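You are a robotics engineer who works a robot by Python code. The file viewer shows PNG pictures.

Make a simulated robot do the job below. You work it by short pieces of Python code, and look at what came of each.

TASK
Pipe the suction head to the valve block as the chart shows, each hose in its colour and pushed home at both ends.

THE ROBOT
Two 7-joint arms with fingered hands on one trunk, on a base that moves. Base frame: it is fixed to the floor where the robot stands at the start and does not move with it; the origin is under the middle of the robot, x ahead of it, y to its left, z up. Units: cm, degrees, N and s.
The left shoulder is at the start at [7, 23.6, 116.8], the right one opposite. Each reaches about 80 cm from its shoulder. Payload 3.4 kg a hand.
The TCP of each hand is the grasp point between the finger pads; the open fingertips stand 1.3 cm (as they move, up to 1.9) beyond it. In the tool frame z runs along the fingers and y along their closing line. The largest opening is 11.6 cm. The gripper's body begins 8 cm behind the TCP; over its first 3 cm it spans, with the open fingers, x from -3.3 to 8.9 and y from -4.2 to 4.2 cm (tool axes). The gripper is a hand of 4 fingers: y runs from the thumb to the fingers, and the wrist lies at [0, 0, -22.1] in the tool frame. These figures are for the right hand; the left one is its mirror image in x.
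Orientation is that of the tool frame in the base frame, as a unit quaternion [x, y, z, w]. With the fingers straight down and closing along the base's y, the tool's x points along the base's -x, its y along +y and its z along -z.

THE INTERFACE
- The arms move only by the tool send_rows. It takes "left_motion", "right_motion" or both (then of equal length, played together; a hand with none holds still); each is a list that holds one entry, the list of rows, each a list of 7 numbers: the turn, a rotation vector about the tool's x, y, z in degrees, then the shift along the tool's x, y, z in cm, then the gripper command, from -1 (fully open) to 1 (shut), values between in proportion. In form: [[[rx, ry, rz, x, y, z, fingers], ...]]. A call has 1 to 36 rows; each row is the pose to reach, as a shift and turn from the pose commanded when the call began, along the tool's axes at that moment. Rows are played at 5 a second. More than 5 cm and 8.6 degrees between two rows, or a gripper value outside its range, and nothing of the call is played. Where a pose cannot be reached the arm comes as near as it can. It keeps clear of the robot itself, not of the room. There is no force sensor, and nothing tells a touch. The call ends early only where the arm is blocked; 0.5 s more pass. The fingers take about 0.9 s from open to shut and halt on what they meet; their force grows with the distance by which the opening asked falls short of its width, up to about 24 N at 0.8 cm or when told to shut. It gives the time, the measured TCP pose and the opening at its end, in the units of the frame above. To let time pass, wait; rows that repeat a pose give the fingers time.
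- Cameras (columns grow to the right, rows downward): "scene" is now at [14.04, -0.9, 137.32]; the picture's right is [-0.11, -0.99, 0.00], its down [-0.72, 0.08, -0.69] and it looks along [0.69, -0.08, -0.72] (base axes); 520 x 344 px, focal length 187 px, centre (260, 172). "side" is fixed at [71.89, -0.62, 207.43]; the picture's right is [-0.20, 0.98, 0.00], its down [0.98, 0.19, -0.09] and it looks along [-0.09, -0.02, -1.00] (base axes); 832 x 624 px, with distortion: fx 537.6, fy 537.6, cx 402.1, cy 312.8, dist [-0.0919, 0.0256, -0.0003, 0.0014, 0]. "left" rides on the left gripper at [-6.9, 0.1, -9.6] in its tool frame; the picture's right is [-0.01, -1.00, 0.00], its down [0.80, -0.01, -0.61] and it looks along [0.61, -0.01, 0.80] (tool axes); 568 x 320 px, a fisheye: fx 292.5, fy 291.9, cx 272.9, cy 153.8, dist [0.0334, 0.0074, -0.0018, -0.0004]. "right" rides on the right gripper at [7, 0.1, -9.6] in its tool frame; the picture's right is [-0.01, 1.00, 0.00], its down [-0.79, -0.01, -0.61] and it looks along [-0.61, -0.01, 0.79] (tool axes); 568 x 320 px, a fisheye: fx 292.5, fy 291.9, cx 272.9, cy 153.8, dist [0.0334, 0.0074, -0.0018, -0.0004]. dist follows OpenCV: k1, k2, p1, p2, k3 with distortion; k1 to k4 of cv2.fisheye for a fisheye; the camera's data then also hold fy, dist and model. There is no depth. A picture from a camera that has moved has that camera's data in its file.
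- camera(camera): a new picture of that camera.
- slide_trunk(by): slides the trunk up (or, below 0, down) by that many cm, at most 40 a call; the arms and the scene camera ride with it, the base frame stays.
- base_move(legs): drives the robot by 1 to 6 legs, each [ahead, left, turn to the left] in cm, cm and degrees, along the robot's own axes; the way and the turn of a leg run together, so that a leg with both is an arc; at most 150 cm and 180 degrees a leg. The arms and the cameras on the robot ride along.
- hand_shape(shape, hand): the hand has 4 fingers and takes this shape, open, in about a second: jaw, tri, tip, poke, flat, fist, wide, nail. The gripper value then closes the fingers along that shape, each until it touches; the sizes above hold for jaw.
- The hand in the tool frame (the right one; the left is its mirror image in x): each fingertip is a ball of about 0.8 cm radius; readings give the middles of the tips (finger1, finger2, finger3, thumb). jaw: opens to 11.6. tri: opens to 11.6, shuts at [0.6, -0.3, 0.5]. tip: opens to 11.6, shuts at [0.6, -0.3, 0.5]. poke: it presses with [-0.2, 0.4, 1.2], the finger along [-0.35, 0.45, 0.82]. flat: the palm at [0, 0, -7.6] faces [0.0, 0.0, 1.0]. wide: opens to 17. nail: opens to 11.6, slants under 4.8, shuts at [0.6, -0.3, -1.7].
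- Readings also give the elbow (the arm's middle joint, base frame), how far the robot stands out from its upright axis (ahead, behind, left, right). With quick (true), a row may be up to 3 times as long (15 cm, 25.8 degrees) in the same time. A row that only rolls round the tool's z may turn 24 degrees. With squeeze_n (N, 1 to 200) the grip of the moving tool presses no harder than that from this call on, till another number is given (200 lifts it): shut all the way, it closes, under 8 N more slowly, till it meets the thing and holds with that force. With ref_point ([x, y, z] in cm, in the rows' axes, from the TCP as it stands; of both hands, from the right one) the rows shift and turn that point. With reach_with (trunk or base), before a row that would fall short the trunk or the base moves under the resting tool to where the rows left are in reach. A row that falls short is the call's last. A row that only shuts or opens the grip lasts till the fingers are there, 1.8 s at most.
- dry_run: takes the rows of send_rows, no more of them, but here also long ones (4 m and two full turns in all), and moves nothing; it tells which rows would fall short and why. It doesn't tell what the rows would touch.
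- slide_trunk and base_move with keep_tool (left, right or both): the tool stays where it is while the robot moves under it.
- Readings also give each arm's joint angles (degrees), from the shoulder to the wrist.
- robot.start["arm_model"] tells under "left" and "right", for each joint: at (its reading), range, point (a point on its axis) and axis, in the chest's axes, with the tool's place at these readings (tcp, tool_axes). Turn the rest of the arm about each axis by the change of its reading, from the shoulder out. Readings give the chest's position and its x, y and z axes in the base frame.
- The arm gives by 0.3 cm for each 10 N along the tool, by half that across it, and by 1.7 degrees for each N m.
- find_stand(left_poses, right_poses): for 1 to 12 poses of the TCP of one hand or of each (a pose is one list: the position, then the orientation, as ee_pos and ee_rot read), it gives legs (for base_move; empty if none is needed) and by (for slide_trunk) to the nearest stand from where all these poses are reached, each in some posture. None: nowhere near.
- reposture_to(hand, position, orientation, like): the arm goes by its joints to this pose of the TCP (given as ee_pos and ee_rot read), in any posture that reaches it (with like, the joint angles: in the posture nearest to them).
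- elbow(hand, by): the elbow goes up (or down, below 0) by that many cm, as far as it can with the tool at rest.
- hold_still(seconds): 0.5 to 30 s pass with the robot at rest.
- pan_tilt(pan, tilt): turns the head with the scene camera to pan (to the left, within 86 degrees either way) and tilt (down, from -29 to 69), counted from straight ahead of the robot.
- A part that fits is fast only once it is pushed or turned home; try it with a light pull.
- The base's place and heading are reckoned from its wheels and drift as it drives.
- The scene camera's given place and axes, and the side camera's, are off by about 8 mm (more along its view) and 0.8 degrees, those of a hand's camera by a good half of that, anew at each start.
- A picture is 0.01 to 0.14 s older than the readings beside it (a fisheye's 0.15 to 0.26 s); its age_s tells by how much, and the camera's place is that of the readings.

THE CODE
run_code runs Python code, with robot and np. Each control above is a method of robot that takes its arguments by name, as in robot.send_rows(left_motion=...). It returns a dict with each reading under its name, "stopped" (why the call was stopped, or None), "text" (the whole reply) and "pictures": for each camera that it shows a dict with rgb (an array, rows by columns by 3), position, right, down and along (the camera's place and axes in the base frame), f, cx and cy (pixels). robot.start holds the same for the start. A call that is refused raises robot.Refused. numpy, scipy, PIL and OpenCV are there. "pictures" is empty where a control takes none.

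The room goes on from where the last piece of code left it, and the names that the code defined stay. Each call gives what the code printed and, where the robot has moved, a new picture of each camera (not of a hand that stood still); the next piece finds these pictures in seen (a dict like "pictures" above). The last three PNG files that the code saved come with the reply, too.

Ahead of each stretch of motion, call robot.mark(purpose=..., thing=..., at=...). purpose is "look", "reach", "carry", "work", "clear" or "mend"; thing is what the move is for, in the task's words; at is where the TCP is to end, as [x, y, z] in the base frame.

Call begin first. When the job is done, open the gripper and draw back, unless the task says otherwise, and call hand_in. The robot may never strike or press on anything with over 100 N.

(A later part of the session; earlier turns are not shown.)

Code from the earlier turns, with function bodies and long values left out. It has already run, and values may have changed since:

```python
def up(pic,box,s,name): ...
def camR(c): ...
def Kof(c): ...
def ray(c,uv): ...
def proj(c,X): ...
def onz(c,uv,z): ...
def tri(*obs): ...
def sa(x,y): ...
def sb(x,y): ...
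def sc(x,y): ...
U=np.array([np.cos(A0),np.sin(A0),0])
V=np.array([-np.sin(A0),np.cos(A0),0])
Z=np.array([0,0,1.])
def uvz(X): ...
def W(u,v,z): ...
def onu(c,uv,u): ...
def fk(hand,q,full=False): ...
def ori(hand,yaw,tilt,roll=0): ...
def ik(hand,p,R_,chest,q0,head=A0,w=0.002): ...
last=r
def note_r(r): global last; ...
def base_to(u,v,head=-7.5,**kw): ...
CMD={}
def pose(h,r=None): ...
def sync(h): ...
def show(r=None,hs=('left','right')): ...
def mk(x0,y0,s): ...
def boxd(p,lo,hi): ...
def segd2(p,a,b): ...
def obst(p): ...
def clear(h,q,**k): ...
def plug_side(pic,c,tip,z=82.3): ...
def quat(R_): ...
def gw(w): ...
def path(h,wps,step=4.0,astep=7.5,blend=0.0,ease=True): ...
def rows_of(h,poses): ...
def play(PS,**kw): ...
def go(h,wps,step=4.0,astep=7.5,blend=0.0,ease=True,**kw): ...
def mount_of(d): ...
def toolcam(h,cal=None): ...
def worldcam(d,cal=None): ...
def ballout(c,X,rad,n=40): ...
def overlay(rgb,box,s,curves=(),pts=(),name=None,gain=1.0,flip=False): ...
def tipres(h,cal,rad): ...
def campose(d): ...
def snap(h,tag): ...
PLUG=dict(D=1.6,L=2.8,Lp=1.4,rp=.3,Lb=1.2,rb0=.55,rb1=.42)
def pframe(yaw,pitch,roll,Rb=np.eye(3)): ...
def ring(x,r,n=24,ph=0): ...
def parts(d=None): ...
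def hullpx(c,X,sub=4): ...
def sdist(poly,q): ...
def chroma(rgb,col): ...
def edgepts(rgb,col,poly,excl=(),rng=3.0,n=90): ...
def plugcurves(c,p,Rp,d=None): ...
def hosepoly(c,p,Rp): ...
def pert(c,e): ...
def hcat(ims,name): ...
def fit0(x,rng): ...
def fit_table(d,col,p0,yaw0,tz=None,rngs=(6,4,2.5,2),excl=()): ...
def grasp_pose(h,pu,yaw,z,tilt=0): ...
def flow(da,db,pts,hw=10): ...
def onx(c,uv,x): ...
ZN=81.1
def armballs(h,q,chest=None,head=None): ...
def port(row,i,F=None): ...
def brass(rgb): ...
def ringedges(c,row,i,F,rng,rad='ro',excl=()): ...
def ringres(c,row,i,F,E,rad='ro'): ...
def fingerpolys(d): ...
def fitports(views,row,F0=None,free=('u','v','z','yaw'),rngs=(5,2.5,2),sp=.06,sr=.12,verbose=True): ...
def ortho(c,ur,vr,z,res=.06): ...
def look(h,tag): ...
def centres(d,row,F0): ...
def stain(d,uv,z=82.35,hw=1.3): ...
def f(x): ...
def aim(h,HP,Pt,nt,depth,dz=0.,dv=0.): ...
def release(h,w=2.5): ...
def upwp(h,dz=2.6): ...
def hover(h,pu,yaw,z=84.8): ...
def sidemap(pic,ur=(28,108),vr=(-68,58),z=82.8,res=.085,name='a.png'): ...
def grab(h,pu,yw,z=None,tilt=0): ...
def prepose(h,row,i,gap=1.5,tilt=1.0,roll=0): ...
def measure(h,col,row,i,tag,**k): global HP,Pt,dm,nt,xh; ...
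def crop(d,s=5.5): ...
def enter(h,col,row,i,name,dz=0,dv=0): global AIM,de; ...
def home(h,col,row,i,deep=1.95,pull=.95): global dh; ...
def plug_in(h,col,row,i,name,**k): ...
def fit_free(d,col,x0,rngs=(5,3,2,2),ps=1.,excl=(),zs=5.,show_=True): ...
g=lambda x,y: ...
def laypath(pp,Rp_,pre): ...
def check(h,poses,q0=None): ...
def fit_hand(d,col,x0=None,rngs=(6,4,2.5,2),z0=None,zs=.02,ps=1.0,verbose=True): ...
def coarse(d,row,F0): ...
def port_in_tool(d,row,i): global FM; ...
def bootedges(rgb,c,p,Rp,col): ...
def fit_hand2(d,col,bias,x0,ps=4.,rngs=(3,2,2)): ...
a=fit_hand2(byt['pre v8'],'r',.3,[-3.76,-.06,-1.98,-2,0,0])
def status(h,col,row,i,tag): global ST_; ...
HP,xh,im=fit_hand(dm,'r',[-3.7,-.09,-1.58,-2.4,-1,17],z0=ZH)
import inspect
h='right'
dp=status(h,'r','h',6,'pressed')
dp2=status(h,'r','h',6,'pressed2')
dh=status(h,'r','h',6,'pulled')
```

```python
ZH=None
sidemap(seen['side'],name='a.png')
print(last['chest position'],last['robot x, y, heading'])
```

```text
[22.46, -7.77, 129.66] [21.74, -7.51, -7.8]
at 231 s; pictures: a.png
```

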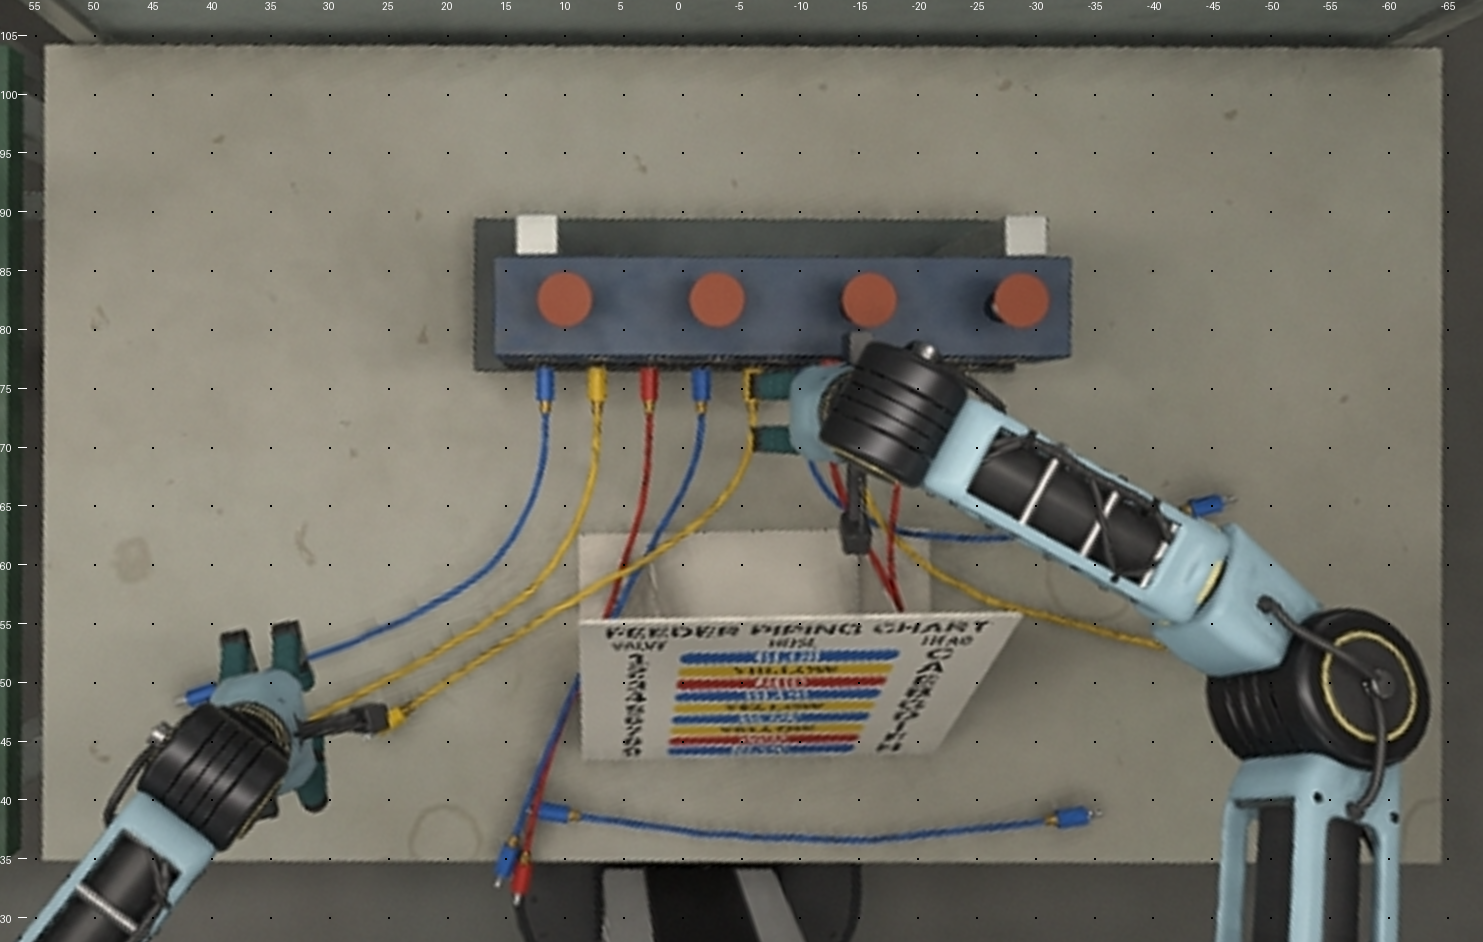

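```python
h='right'
pu=(65.3,-45.7);yw=-78
hv=hover(h,pu,yw)
p0,R0=CMD[h]
wps=[upwp(h,3.2),(W(69.5,-16,105.5),ori(h,-3,1),gw(2.6)),(W(68.5,-29,102.5),ori(h,-25,0),gw(2.6)),(W(65.5,-39,92),ori(h,-66,0),gw(2.6)),(hv[0],hv[1],hv[2],3.)]
check(h,path(h,wps,blend=.8))
ppD,RpD=prepose(h,'h',4,gap=1.7);print(uvz(ppD))
car=[(W(63,-42,91),ori(h,-70,0),1.,3.5),(W(67,-36,99),ori(h,-38,0),1.,3.5),(W(69.3,-27,104),ori(h,-8,1),1.,3.5),(W(69.3,-10,105),ori(h,0,1),1.,3.),(ppD+Z*3-V*1.,RpD,1.,2.5),(ppD,RpD,1.,1.5)]
check(h,[(w[0],w[1],1) for w in wps+car]+[(ppD+U*3.8,RpD,1)])
```

```text
n 17 ikerr 0.0 worst [((-1.2, 'head', 'pin'), [72.0, -9.8, 101.3]), ((-0.8, 'head', 'pin'), [71.7, -9.8, 102.8])] qend [ 41.  67. -70.  94.  69. -66.  16.] elbow [ 39.16 -52.56 120.21]
[ 69.47  -1.52 100.32]
n 12 ikerr 0.0 worst [((-2.4, 'head', 'pin'), [73.3, -1.5, 100.3]), ((-0.7, 'head', 'pin'), [71.5, -9.8, 103.8])] qend [ 72.   3. -78.  67.  69. -92. -28.] elbow [ 56.19 -27.02 121.9 ]
at 231 s; pictures: none, as the robot has not moved
```

```python
robot.mark(purpose='clear',thing='red hose 8 at head port F',at=upwp(h,3.2)[0].tolist())
release(h)
wps[0]=upwp(h,3.2)
robot.mark(purpose='reach',thing='blue hose 6, free plug',at=hv[0].tolist())
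go(h,wps,blend=.8)
d6=look(h,'h6 hover');show(hs=[h])
pu,yw,im=fit_table(d6,'b',pu,yw,tz=82.47,rngs=(10,8,6,4,2.5,2))
hcat([im],'a.png')
```

```text
t 236.9 stopped None base [21.73, -7.51, -7.8] chest [ 23.08  -5.   129.75]
right uvz [ 64.62 -41.94  84.94] err [0.09 0.14 0.14] [ 0.16  0.03 -0.2 ] w 2.58 elbow [ 38.94 -52.58 119.91] q [40.4, 66.7, -69.4, 94.5, 68.8, -66.2, 16.5]
   tips [[1.98, 2.12, -1.74], [-1.86, 2.02, -1.64], [-1.82, -2.15, -1.8], [1.89, -2.03, -1.72]]
plug [ 64.88 -46.13  83.17] yaw -78.8 roll 16.4 n 72 rms 0.29
at 237 s; pictures: scene, right, side, a.png
```

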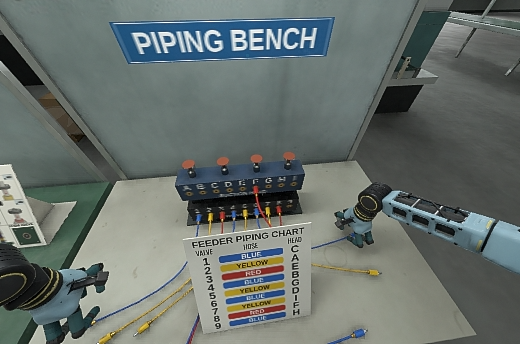

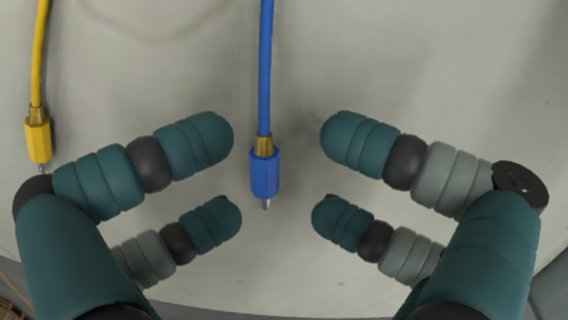

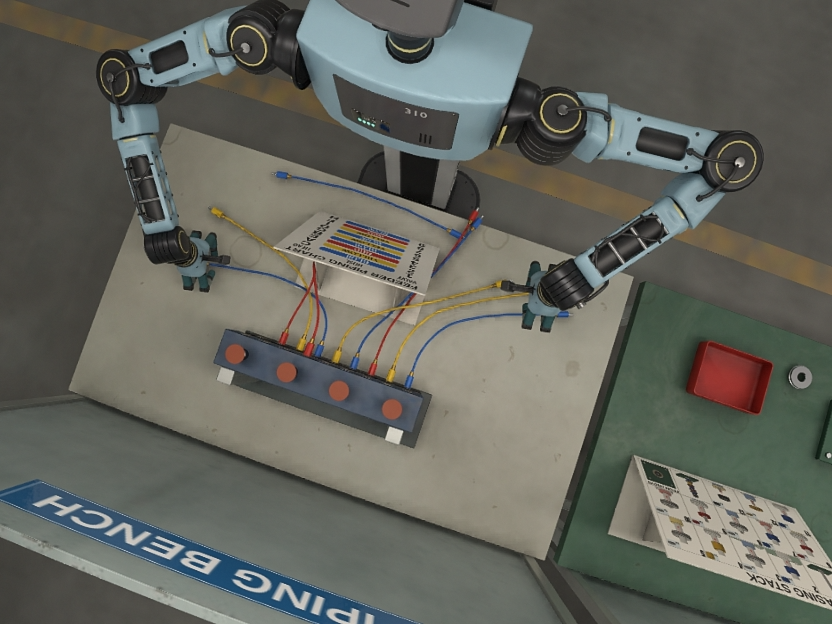

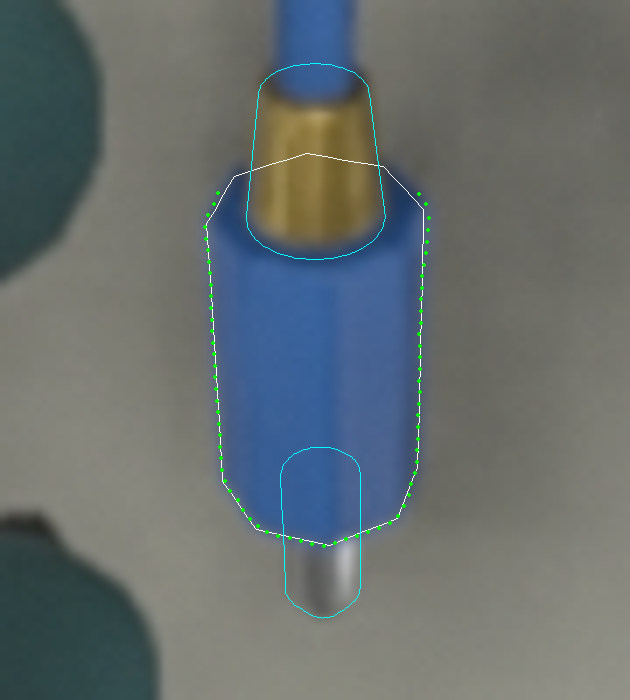

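```python
p,R_=grab(h,pu,yw)
robot.mark(purpose='carry',thing='blue hose 6 to head port D',at=ppD.tolist())
car=[(p+Z*2.4,R_,1.,.9),(W(64,-40.5,91),ori(h,-70,0),1.,3.5),(W(67,-35,99),ori(h,-38,0),1.,3.5),(W(69.3,-26,104),ori(h,-10,1),1.,3.5)]
go(h,car,blend=.8)
d=snap(h,'h6 mid');show(hs=[h])
H_,x_,im=fit_hand(d,'b');hcat([im],'a.png')
```

```text
shut: err [0.02 0.13 0.2 ] tips [[1.88, 0.84, -1.71], [-1.8, 1.46, -1.69], [-1.92, -1.47, -1.66], [1.92, -0.7, -1.74]]
t 242.7 stopped None base [21.73, -7.51, -7.8] chest [ 23.25  -4.93 129.59]
right uvz [ 69.26 -26.02 104.23] err [-0.04 -0.02  0.23] [-0.07  0.07 -0.33] w 0.17 elbow [ 47.66 -48.01 122.47] q [65.2, 50.0, -65.9, 107.0, 75.1, -98.3, -27.6]
   tips [[1.89, 0.84, -1.7], [-1.92, 1.3, -1.88], [-1.91, -1.34, -1.8], [1.92, -0.7, -1.74]]
in hand [-3.53 -0.04 -1.96 -1.17 -0.54 15.59 -0.21] n 60 rms 0.23 tip [-4.98 -0.07 -1.95]
at 243 s; pictures: scene, right, side, a.png
```

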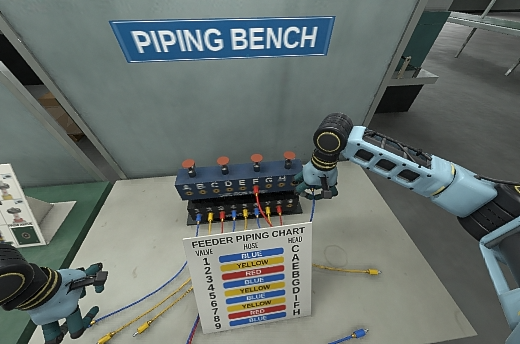

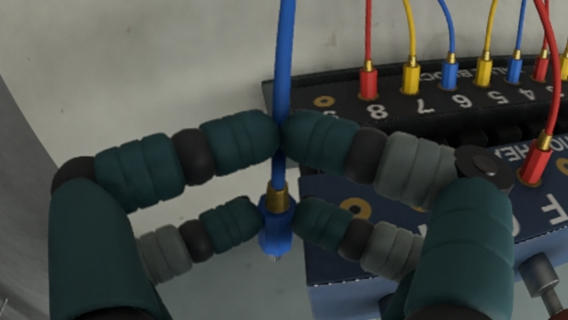

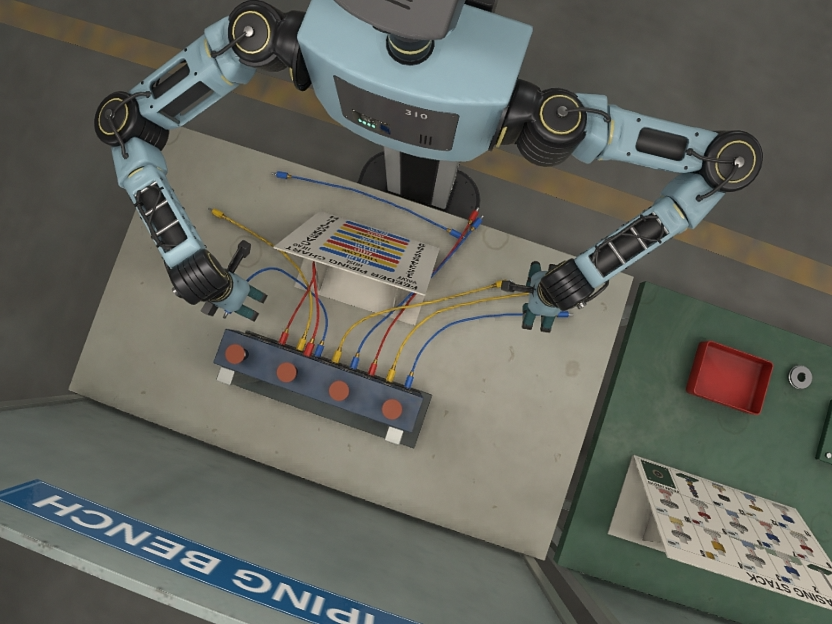

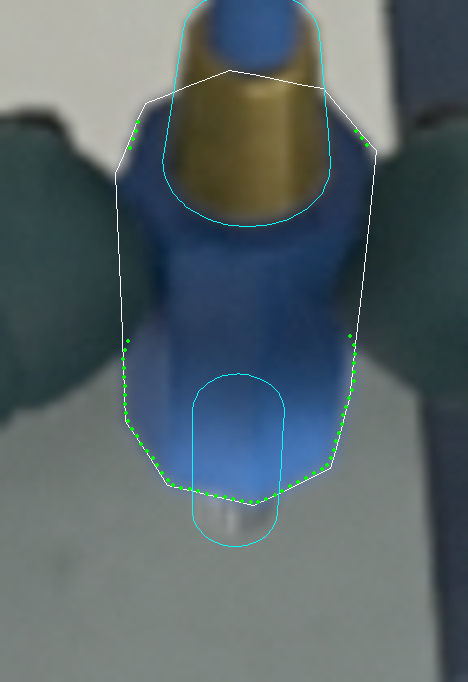

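```python
car=[(W(69.4,-17,104.8),ori(h,-2,1),1.,3.),(W(69.4,-8,104.8),ori(h,0,1),1.,2.5),(ppD+Z*3-V*.8,RpD,1.,2.),(ppD,RpD,1.,1.3)]
go(h,car,blend=.8)
measure(h,'b','h',4,'D pre')
H2,x2,im2=fit_hand2(dm,'b',.3,xh,ps=.5);hcat([im2],'b.png')
```

```text
t 247.0 stopped None base [21.73, -7.51, -7.8] chest [ 23.29  -4.87 129.64]
right uvz [ 69.62  -1.53 100.49] err [ 0.15 -0.01  0.17] [ 0.08 -0.14 -0.28] w 0.16 elbow [ 55.46 -29.05 120.19] q [68.8, 6.6, -76.3, 80.2, 66.1, -96.0, -20.2]
   tips [[1.89, 0.84, -1.7], [-1.92, 1.3, -1.88], [-1.91, -1.34, -1.8], [1.92, -0.7, -1.74]]
in hand [-3.46 -0.06 -1.97 -1.57 -0.16 14.07 -0.06] n 60 rms 0.30 tip [-4.91 -0.1  -1.97]
{'u': (np.float64(76.07), np.float64(0.04)), 'v': (np.float64(-5.743), np.float64(0.03)), 'zh': (np.float64(102.441), np.float64(0.059)), 'ro': (np.float64(0.979), np.float64(0.004))} [(0, 3, 13), (0, 4, 32), (0, 5, 14), (0, 8, 21)] rms 0.07
[[-0.    0.   -0.   -0.02  0.06 -0.07]]
port in tool [-6.6   0.04 -1.82] [-1.    0.    0.02] port-tip (uvz) [ 1.69  0.12 -0.12]
D pre [-3.62 -0.06 -1.86 -1.56  0.03 13.48] n 61 rms 0.41 tip [-5.07 -0.1  -1.86] sd [0.05 0.01 0.03 0.27 0.49 1.19]
at 247 s; pictures: scene, right, side, a.png, b.png
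```

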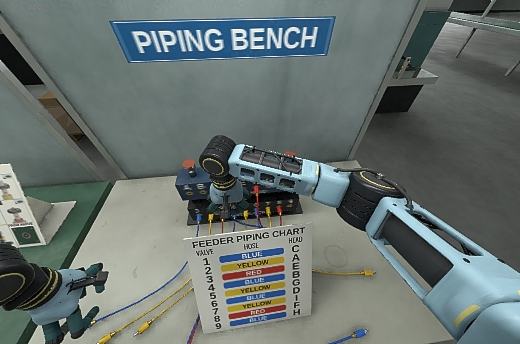

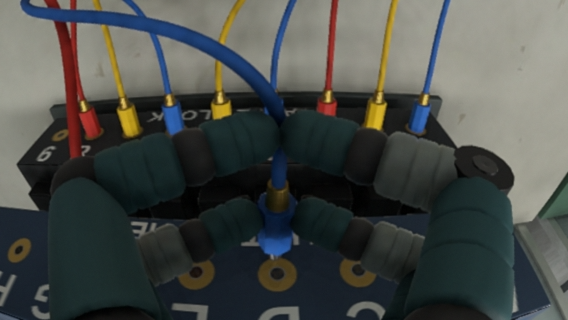

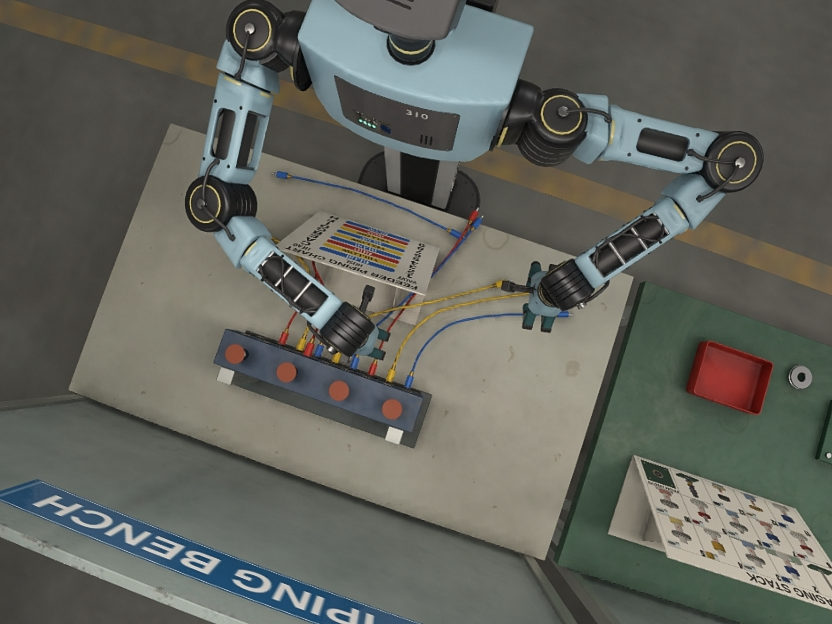

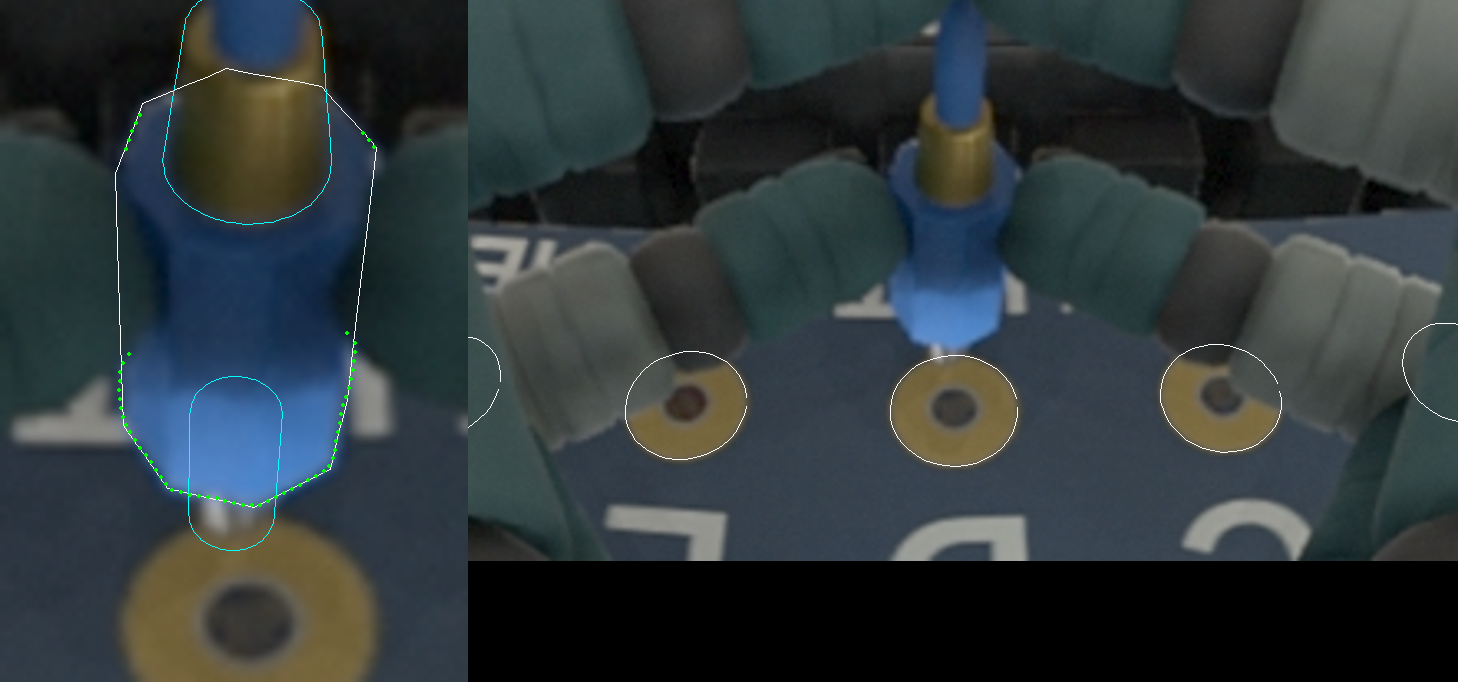

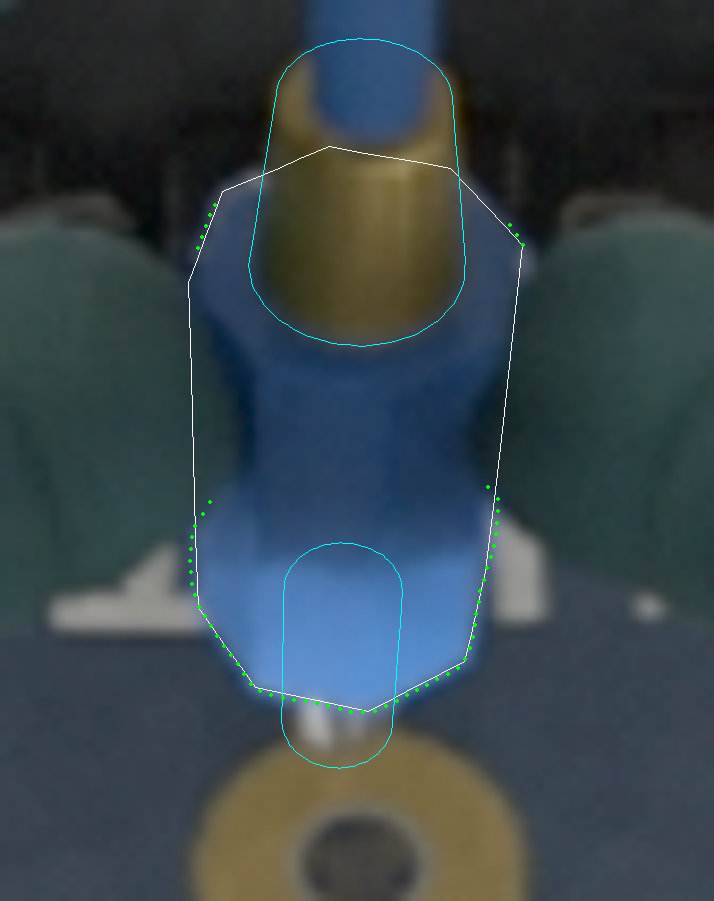

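```python
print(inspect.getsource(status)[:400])
ZH=-1.82
HP,xh,im=fit_hand(dm,'b',x0=xh[:6],z0=ZH)
plug_in(h,'b','h',4,'blue hose 6 into head port D')
```

```text
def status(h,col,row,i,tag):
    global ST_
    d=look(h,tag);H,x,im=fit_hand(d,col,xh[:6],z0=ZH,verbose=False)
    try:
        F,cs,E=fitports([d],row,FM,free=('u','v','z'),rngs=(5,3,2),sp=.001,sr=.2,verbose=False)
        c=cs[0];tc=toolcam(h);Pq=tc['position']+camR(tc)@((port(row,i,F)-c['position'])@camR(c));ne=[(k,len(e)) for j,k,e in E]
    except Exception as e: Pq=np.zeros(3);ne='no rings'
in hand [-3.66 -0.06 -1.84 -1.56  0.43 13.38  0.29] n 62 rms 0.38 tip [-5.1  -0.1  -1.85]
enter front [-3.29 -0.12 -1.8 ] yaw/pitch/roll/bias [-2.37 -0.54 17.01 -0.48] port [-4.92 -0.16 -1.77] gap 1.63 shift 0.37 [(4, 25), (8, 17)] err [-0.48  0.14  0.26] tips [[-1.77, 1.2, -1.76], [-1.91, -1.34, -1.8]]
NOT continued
at 249 s; pictures: scene, right, side, a.png
```

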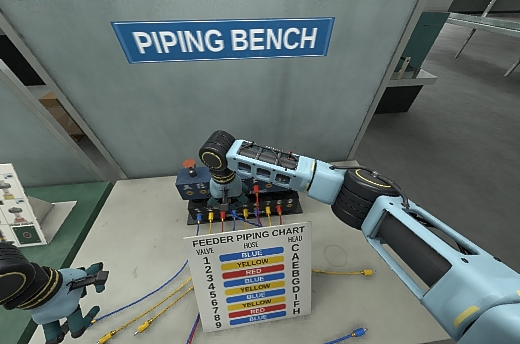

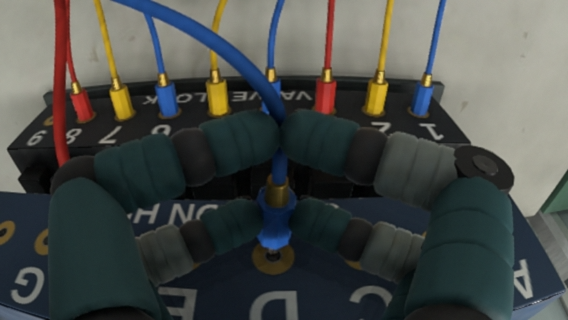

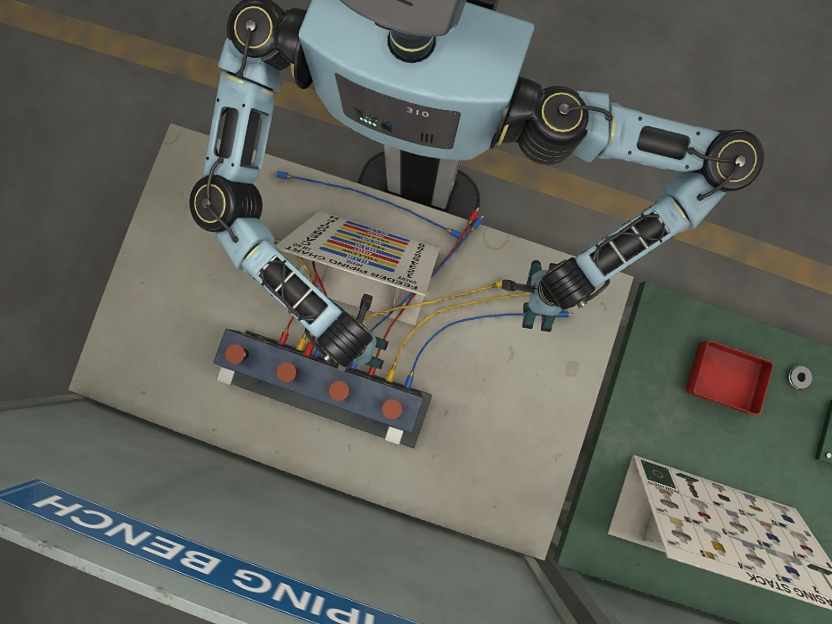

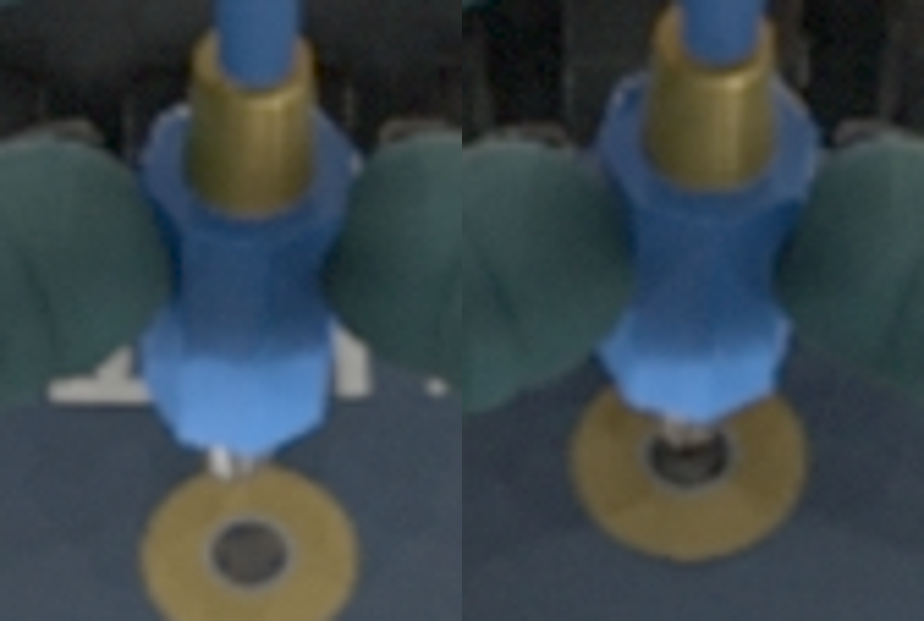

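```python
for b in (.1,.3,.45):
    H2,x2,im2=fit_hand2(de,'b',b,np.r_[-3.3,-.1,-1.7,-2,0,17],ps=.5)
Pq,nq,F_,c_=port_in_tool(de,'h',4);print(Pq,nq)
tc=toolcam(h)
hcat([im2,overlay(de['pic']['rgb'],(250,235,296,280),18,[(proj(tc,Pq+np.array([0,r_*np.cos(a),r_*np.sin(a)]))[None] if False else proj(tc,np.array([Pq+np.array([0,r_*np.cos(a),r_*np.sin(a)]) for a in np.linspace(0,6.3,40)])),'white') for r_ in (.33,.98)],gain=2.2)],'a.png')
```

```text
enter [-3.57 -0.12 -1.59 -2.32  0.08 15.81] n 54 rms 0.37 tip [-5.02 -0.17 -1.59] sd [0.05 0.01 0.03 0.28 0.5  1.37]
enter [-3.64 -0.12 -1.53 -2.36  0.09 15.66] n 54 rms 0.39 tip [-5.09 -0.18 -1.53] sd [0.05 0.01 0.03 0.28 0.5  1.37]
enter [-3.69 -0.12 -1.49 -2.39  0.1  15.62] n 54 rms 0.41 tip [-5.14 -0.18 -1.49] sd [0.05 0.01 0.03 0.29 0.51 1.36]
{'u': (np.float64(76.069), np.float64(0.063)), 'v': (np.float64(-5.715), np.float64(0.058)), 'zh': (np.float64(102.392), np.float64(0.061)), 'ro': (np.float64(0.98), np.float64(0.007))} [(0, 4, 25), (0, 8, 17)] rms 0.08
[[-0.    0.   -0.   -0.02  0.   -0.01]]
[-4.93 -0.16 -1.77] [-1.   -0.    0.03]
at 249 s; pictures: a.png
```

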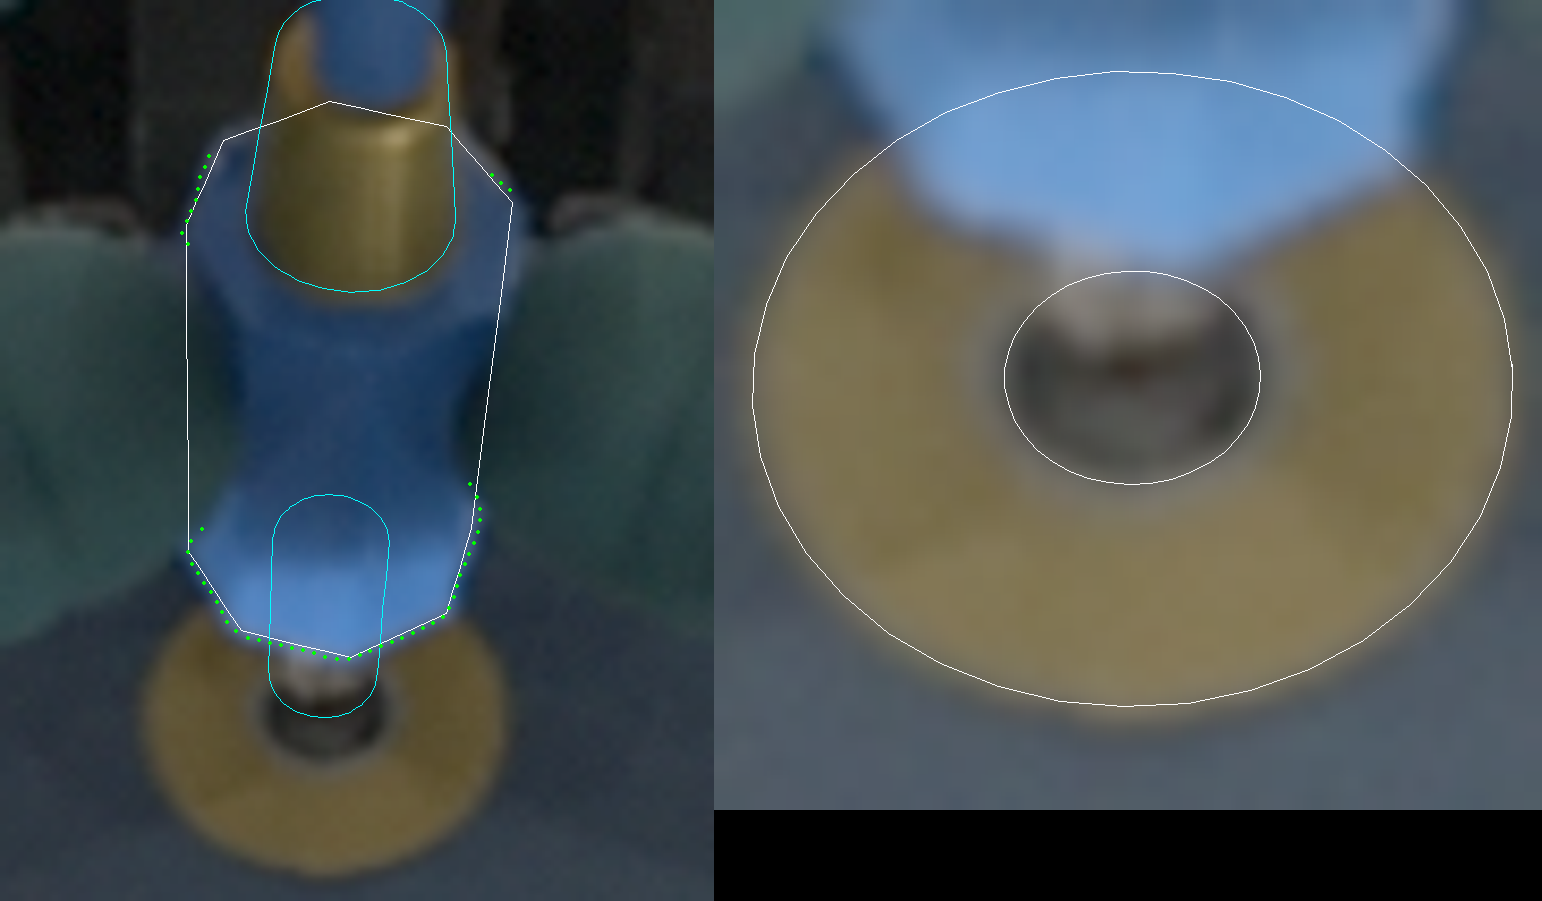

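```python
robot.mark(purpose='mend',thing='blue hose 6 at head port D',at=(AIM[0]-AIM[1]*.2+Z*.3).tolist())
play({h:[(AIM[0]+AIM[1]*.2,AIM[2],1.),(AIM[0]-AIM[1]*.15+Z*.1,AIM[2],1.),(AIM[0]-AIM[1]*.2+Z*.3,AIM[2],1.)]})
dm=look(h,'D pre2');show(hs=[h])
HP,xh,im2=fit_hand2(dm,'b',.25,np.r_[-3.6,-.1,-1.55,-2,0,16],ps=.5)
Pt,nt,F_,c_=port_in_tool(dm,'h',4);tip=HP[0]+HP[1][:,0]*PLUG['Lp']
print(Pt,'port-tip',uvz(CMD[h][1]@(Pt-tip)))
hcat([im2,crop(de),crop(dm)],'a.png')
```

```text
t 250.7 stopped None base [21.74, -7.51, -7.8] chest [ 23.34  -4.89 129.55]
right uvz [ 70.83  -1.3  100.65] err [0.06 0.1  0.03] [ 0.19 -0.14 -0.28] w 0.16 elbow [ 55.79 -28.49 120.69] q [69.5, 5.2, -75.8, 76.5, 66.1, -95.8, -22.4]
   tips [[1.89, 0.84, -1.7], [-1.77, 1.2, -1.76], [-1.88, -1.18, -1.81], [1.92, -0.7, -1.74]]
D pre2 [-3.74 -0.11 -1.52 -1.98  0.15 15.04] n 50 rms 0.35 tip [-5.19 -0.16 -1.53] sd [0.06 0.01 0.04 0.32 0.53 1.37]
{'u': (np.float64(76.092), np.float64(0.06)), 'v': (np.float64(-5.726), np.float64(0.056)), 'zh': (np.float64(102.396), np.float64(0.062)), 'ro': (np.float64(0.98), np.float64(0.006))} [(0, 4, 27), (0, 8, 24)] rms 0.06
[[-0.    0.   -0.   -0.01  0.01 -0.09]]
[-5.35 -0.07 -1.63] port-tip [0.17 0.09 0.11]
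at 251 s; pictures: scene, right, side, a.png
```

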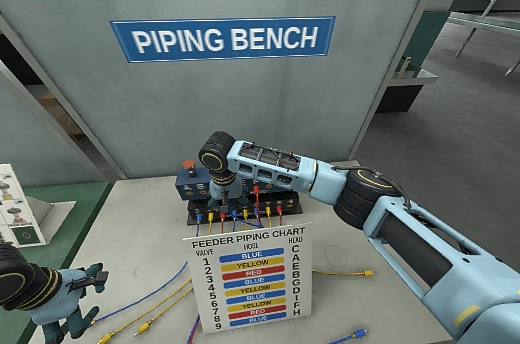

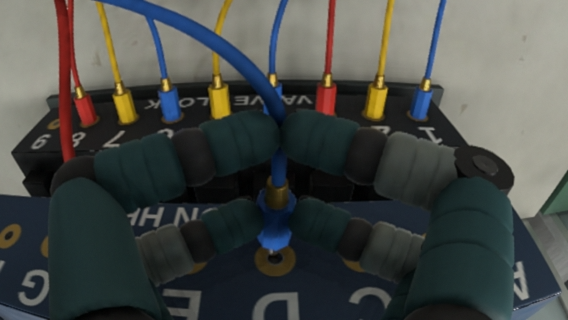

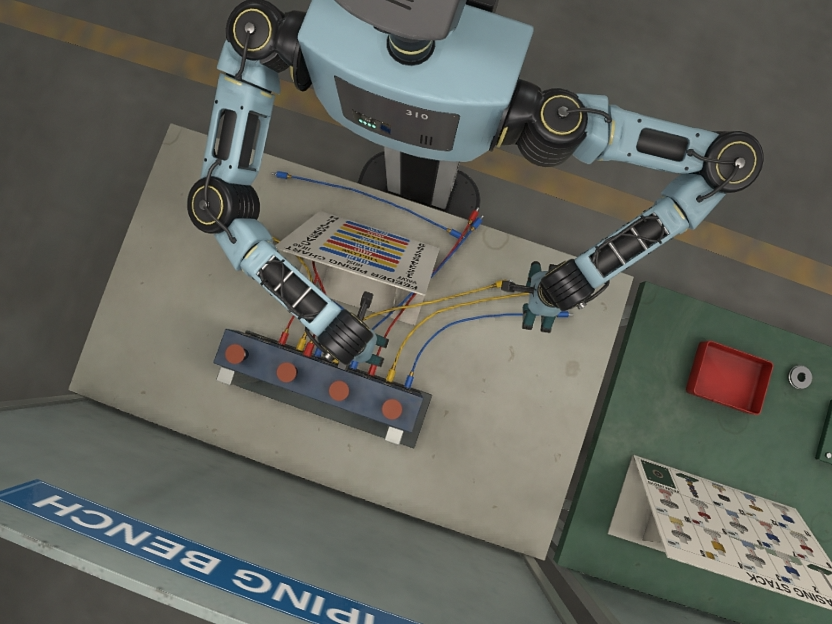

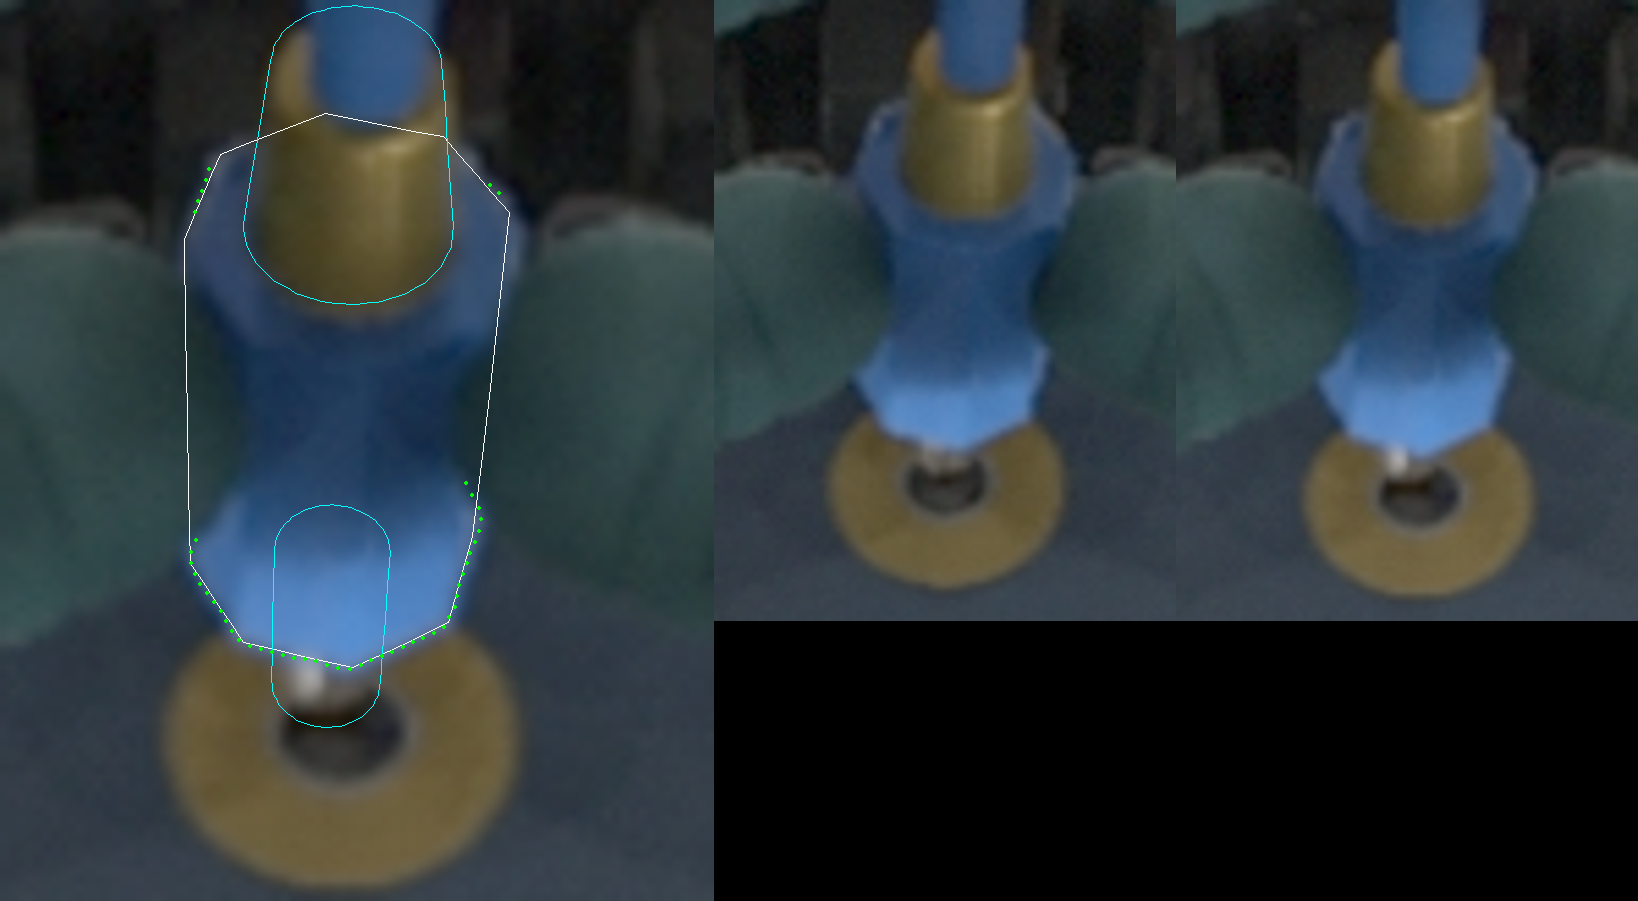

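```python
ZH=-1.52
AIM=(aim(h,HP,Pt,nt,0,0.02,0)[0],CMD[h][1]@nt,CMD[h][1])
robot.mark(purpose='work',thing='blue hose 6 into head port D',at=(AIM[0]+AIM[1]*1.45).tolist())
play({h:[(AIM[0]+AIM[1]*s_,AIM[2],1.) for s_ in (-.15,0.05,.35,.7)]})
de=status(h,'b','h',4,'enter')
hcat([crop(dm),crop(de)],'a.png')
```

```text
enter front [-3.72 -0.11 -1.54] yaw/pitch/roll/bias [-1.85  0.58 14.54  0.12] port [-4.46 -0.05 -1.51] gap 0.74 shift 0.03 [(8, 17)] err [-0.15 -0.01  0.03] tips [[-1.77, 1.2, -1.76], [-1.88, -1.18, -1.81]]
at 253 s; pictures: scene, right, side, a.png
```

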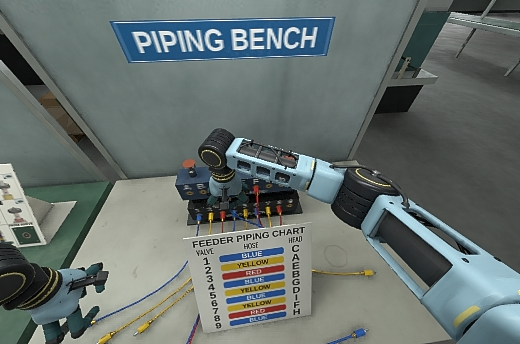

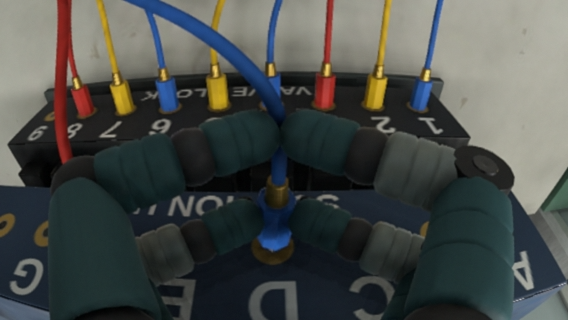

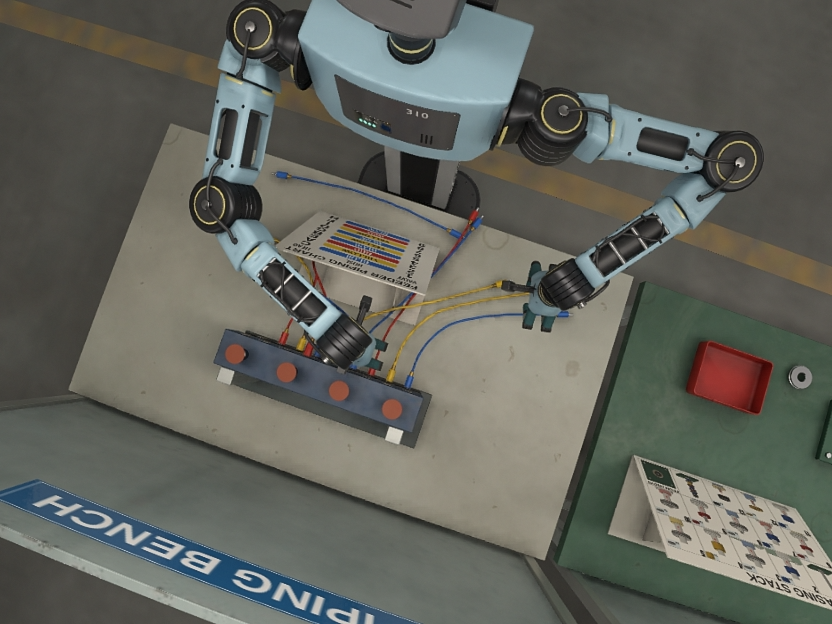

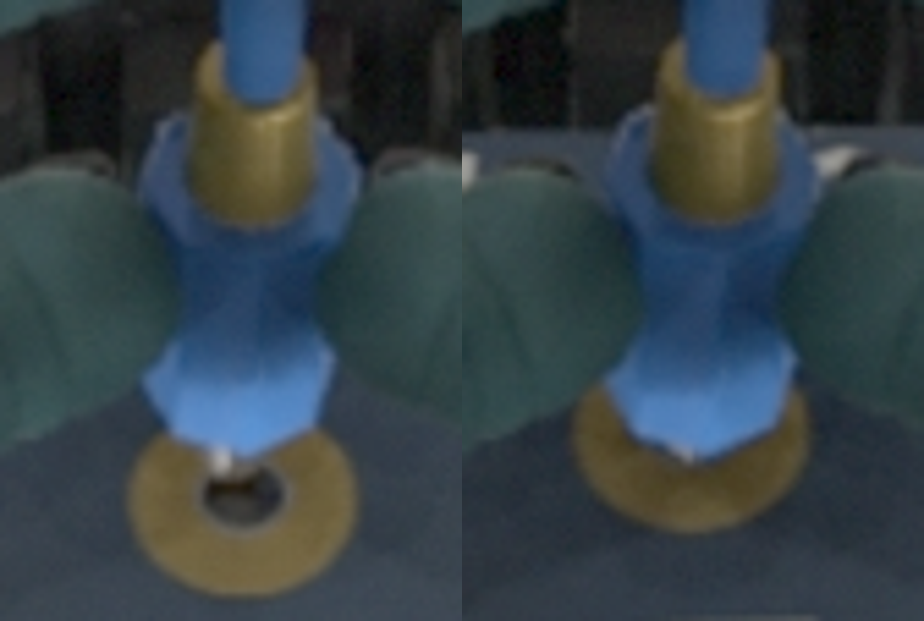

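```python
play({h:[(AIM[0]+AIM[1]*s_-Z*dz_,AIM[2],1.) for s_,dz_ in ((.85,0),(1.1,0.03),(1.4,.06),(1.7,.08),(1.95,.08),(2.1,.08),(2.1,.08))]},squeeze_n=14)
dp=status(h,'b','h',4,'pressed')
hcat([crop(de),crop(dp)],'a.png')
```

```text
pressed front [-3.42 -0.17 -1.53] yaw/pitch/roll/bias [-1.41  0.32 13.55  0.21] port [-3.46 -0.19 -1.48] gap 0.04 shift 0.32 [(3, 10), (5, 10)] err [-0.49  0.12  0.14] tips [[-1.9, 1.08, -1.76], [-1.88, -1.18, -1.81]]
at 255 s; pictures: scene, right, side, a.png
```

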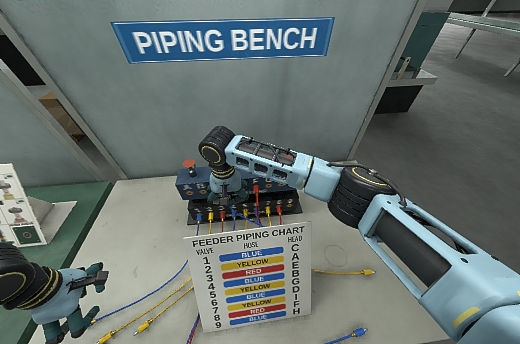

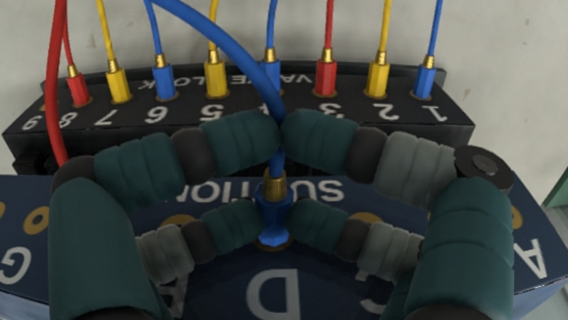

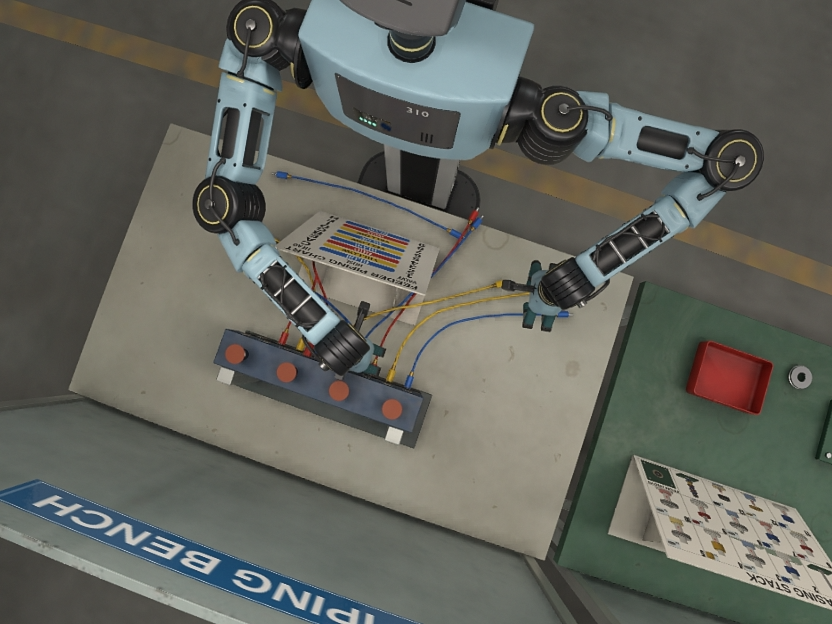

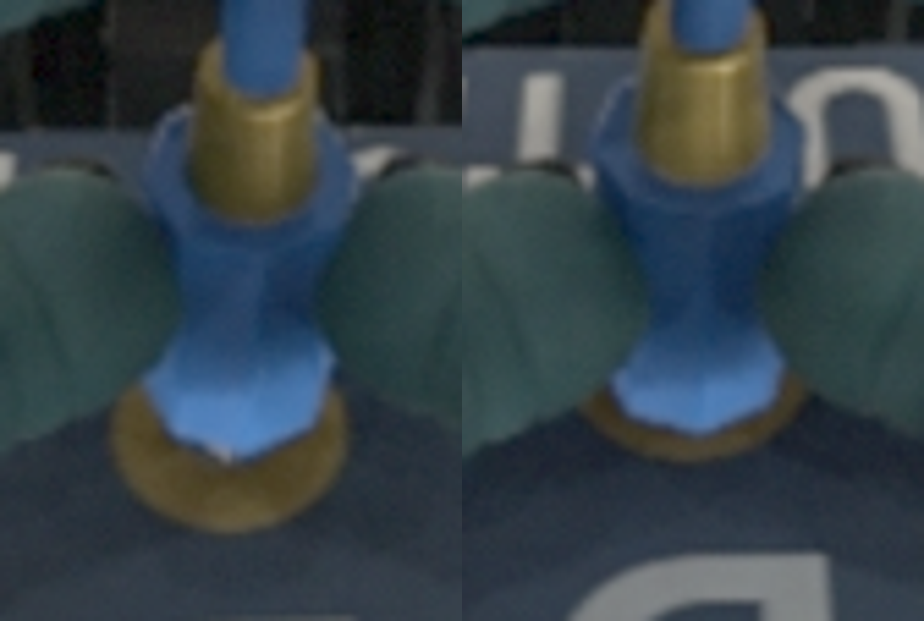

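```python
play({h:[(AIM[0]+AIM[1]*s_-Z*.08,AIM[2],1.) for s_ in (1.55,1.1)]},squeeze_n=5)
dh=status(h,'b','h',4,'pulled')
hcat([crop(dp),crop(dh)],'a.png')
ZH=None
pu=(38.8,-34.5);yw=-85
hv=hover(h,pu,yw)
wps=[upwp(h,3.4),(W(69.5,-10,106),ori(h,-3,1),gw(2.6)),(W(68,-24,106),ori(h,-15,0),gw(2.6)),(W(60,-35,102),ori(h,-45,0),gw(2.6)),(W(47,-36,93),ori(h,-75,0),gw(2.6)),(hv[0]+Z*2.5,hv[1],hv[2],3.5),(hv[0],hv[1],hv[2],2.5)]
try: check(h,path(h,wps,blend=.8)+[grasp_pose(h,pu,yw,ZN)+(1,)])
except Exception as e: print(e)
```

```text
pulled front [-3.81 -0.07 -1.56] yaw/pitch/roll/bias [-0.41  1.02 11.5   0.13] port [-3.47  0.42 -1.82] gap -0.34 shift 0.09 [(8, 11)] err [ 0.29 -0.13  0.11] tips [[-1.9, 1.08, -1.76], [-1.92, -1.2, -1.88]]
n 23 ikerr 1.28 worst [((-1.1, 'head', 'pin'), [71.9, -1.3, 101.4]), ((-0.8, 'head', 'pin'), [71.6, -1.4, 102.9])] qend [ -1.  77. -70. 134.  21. -60.  69.] elbow [ 30.64 -54.52 120.75]
out of reach
at 256 s; pictures: scene, right, side, a.png
```

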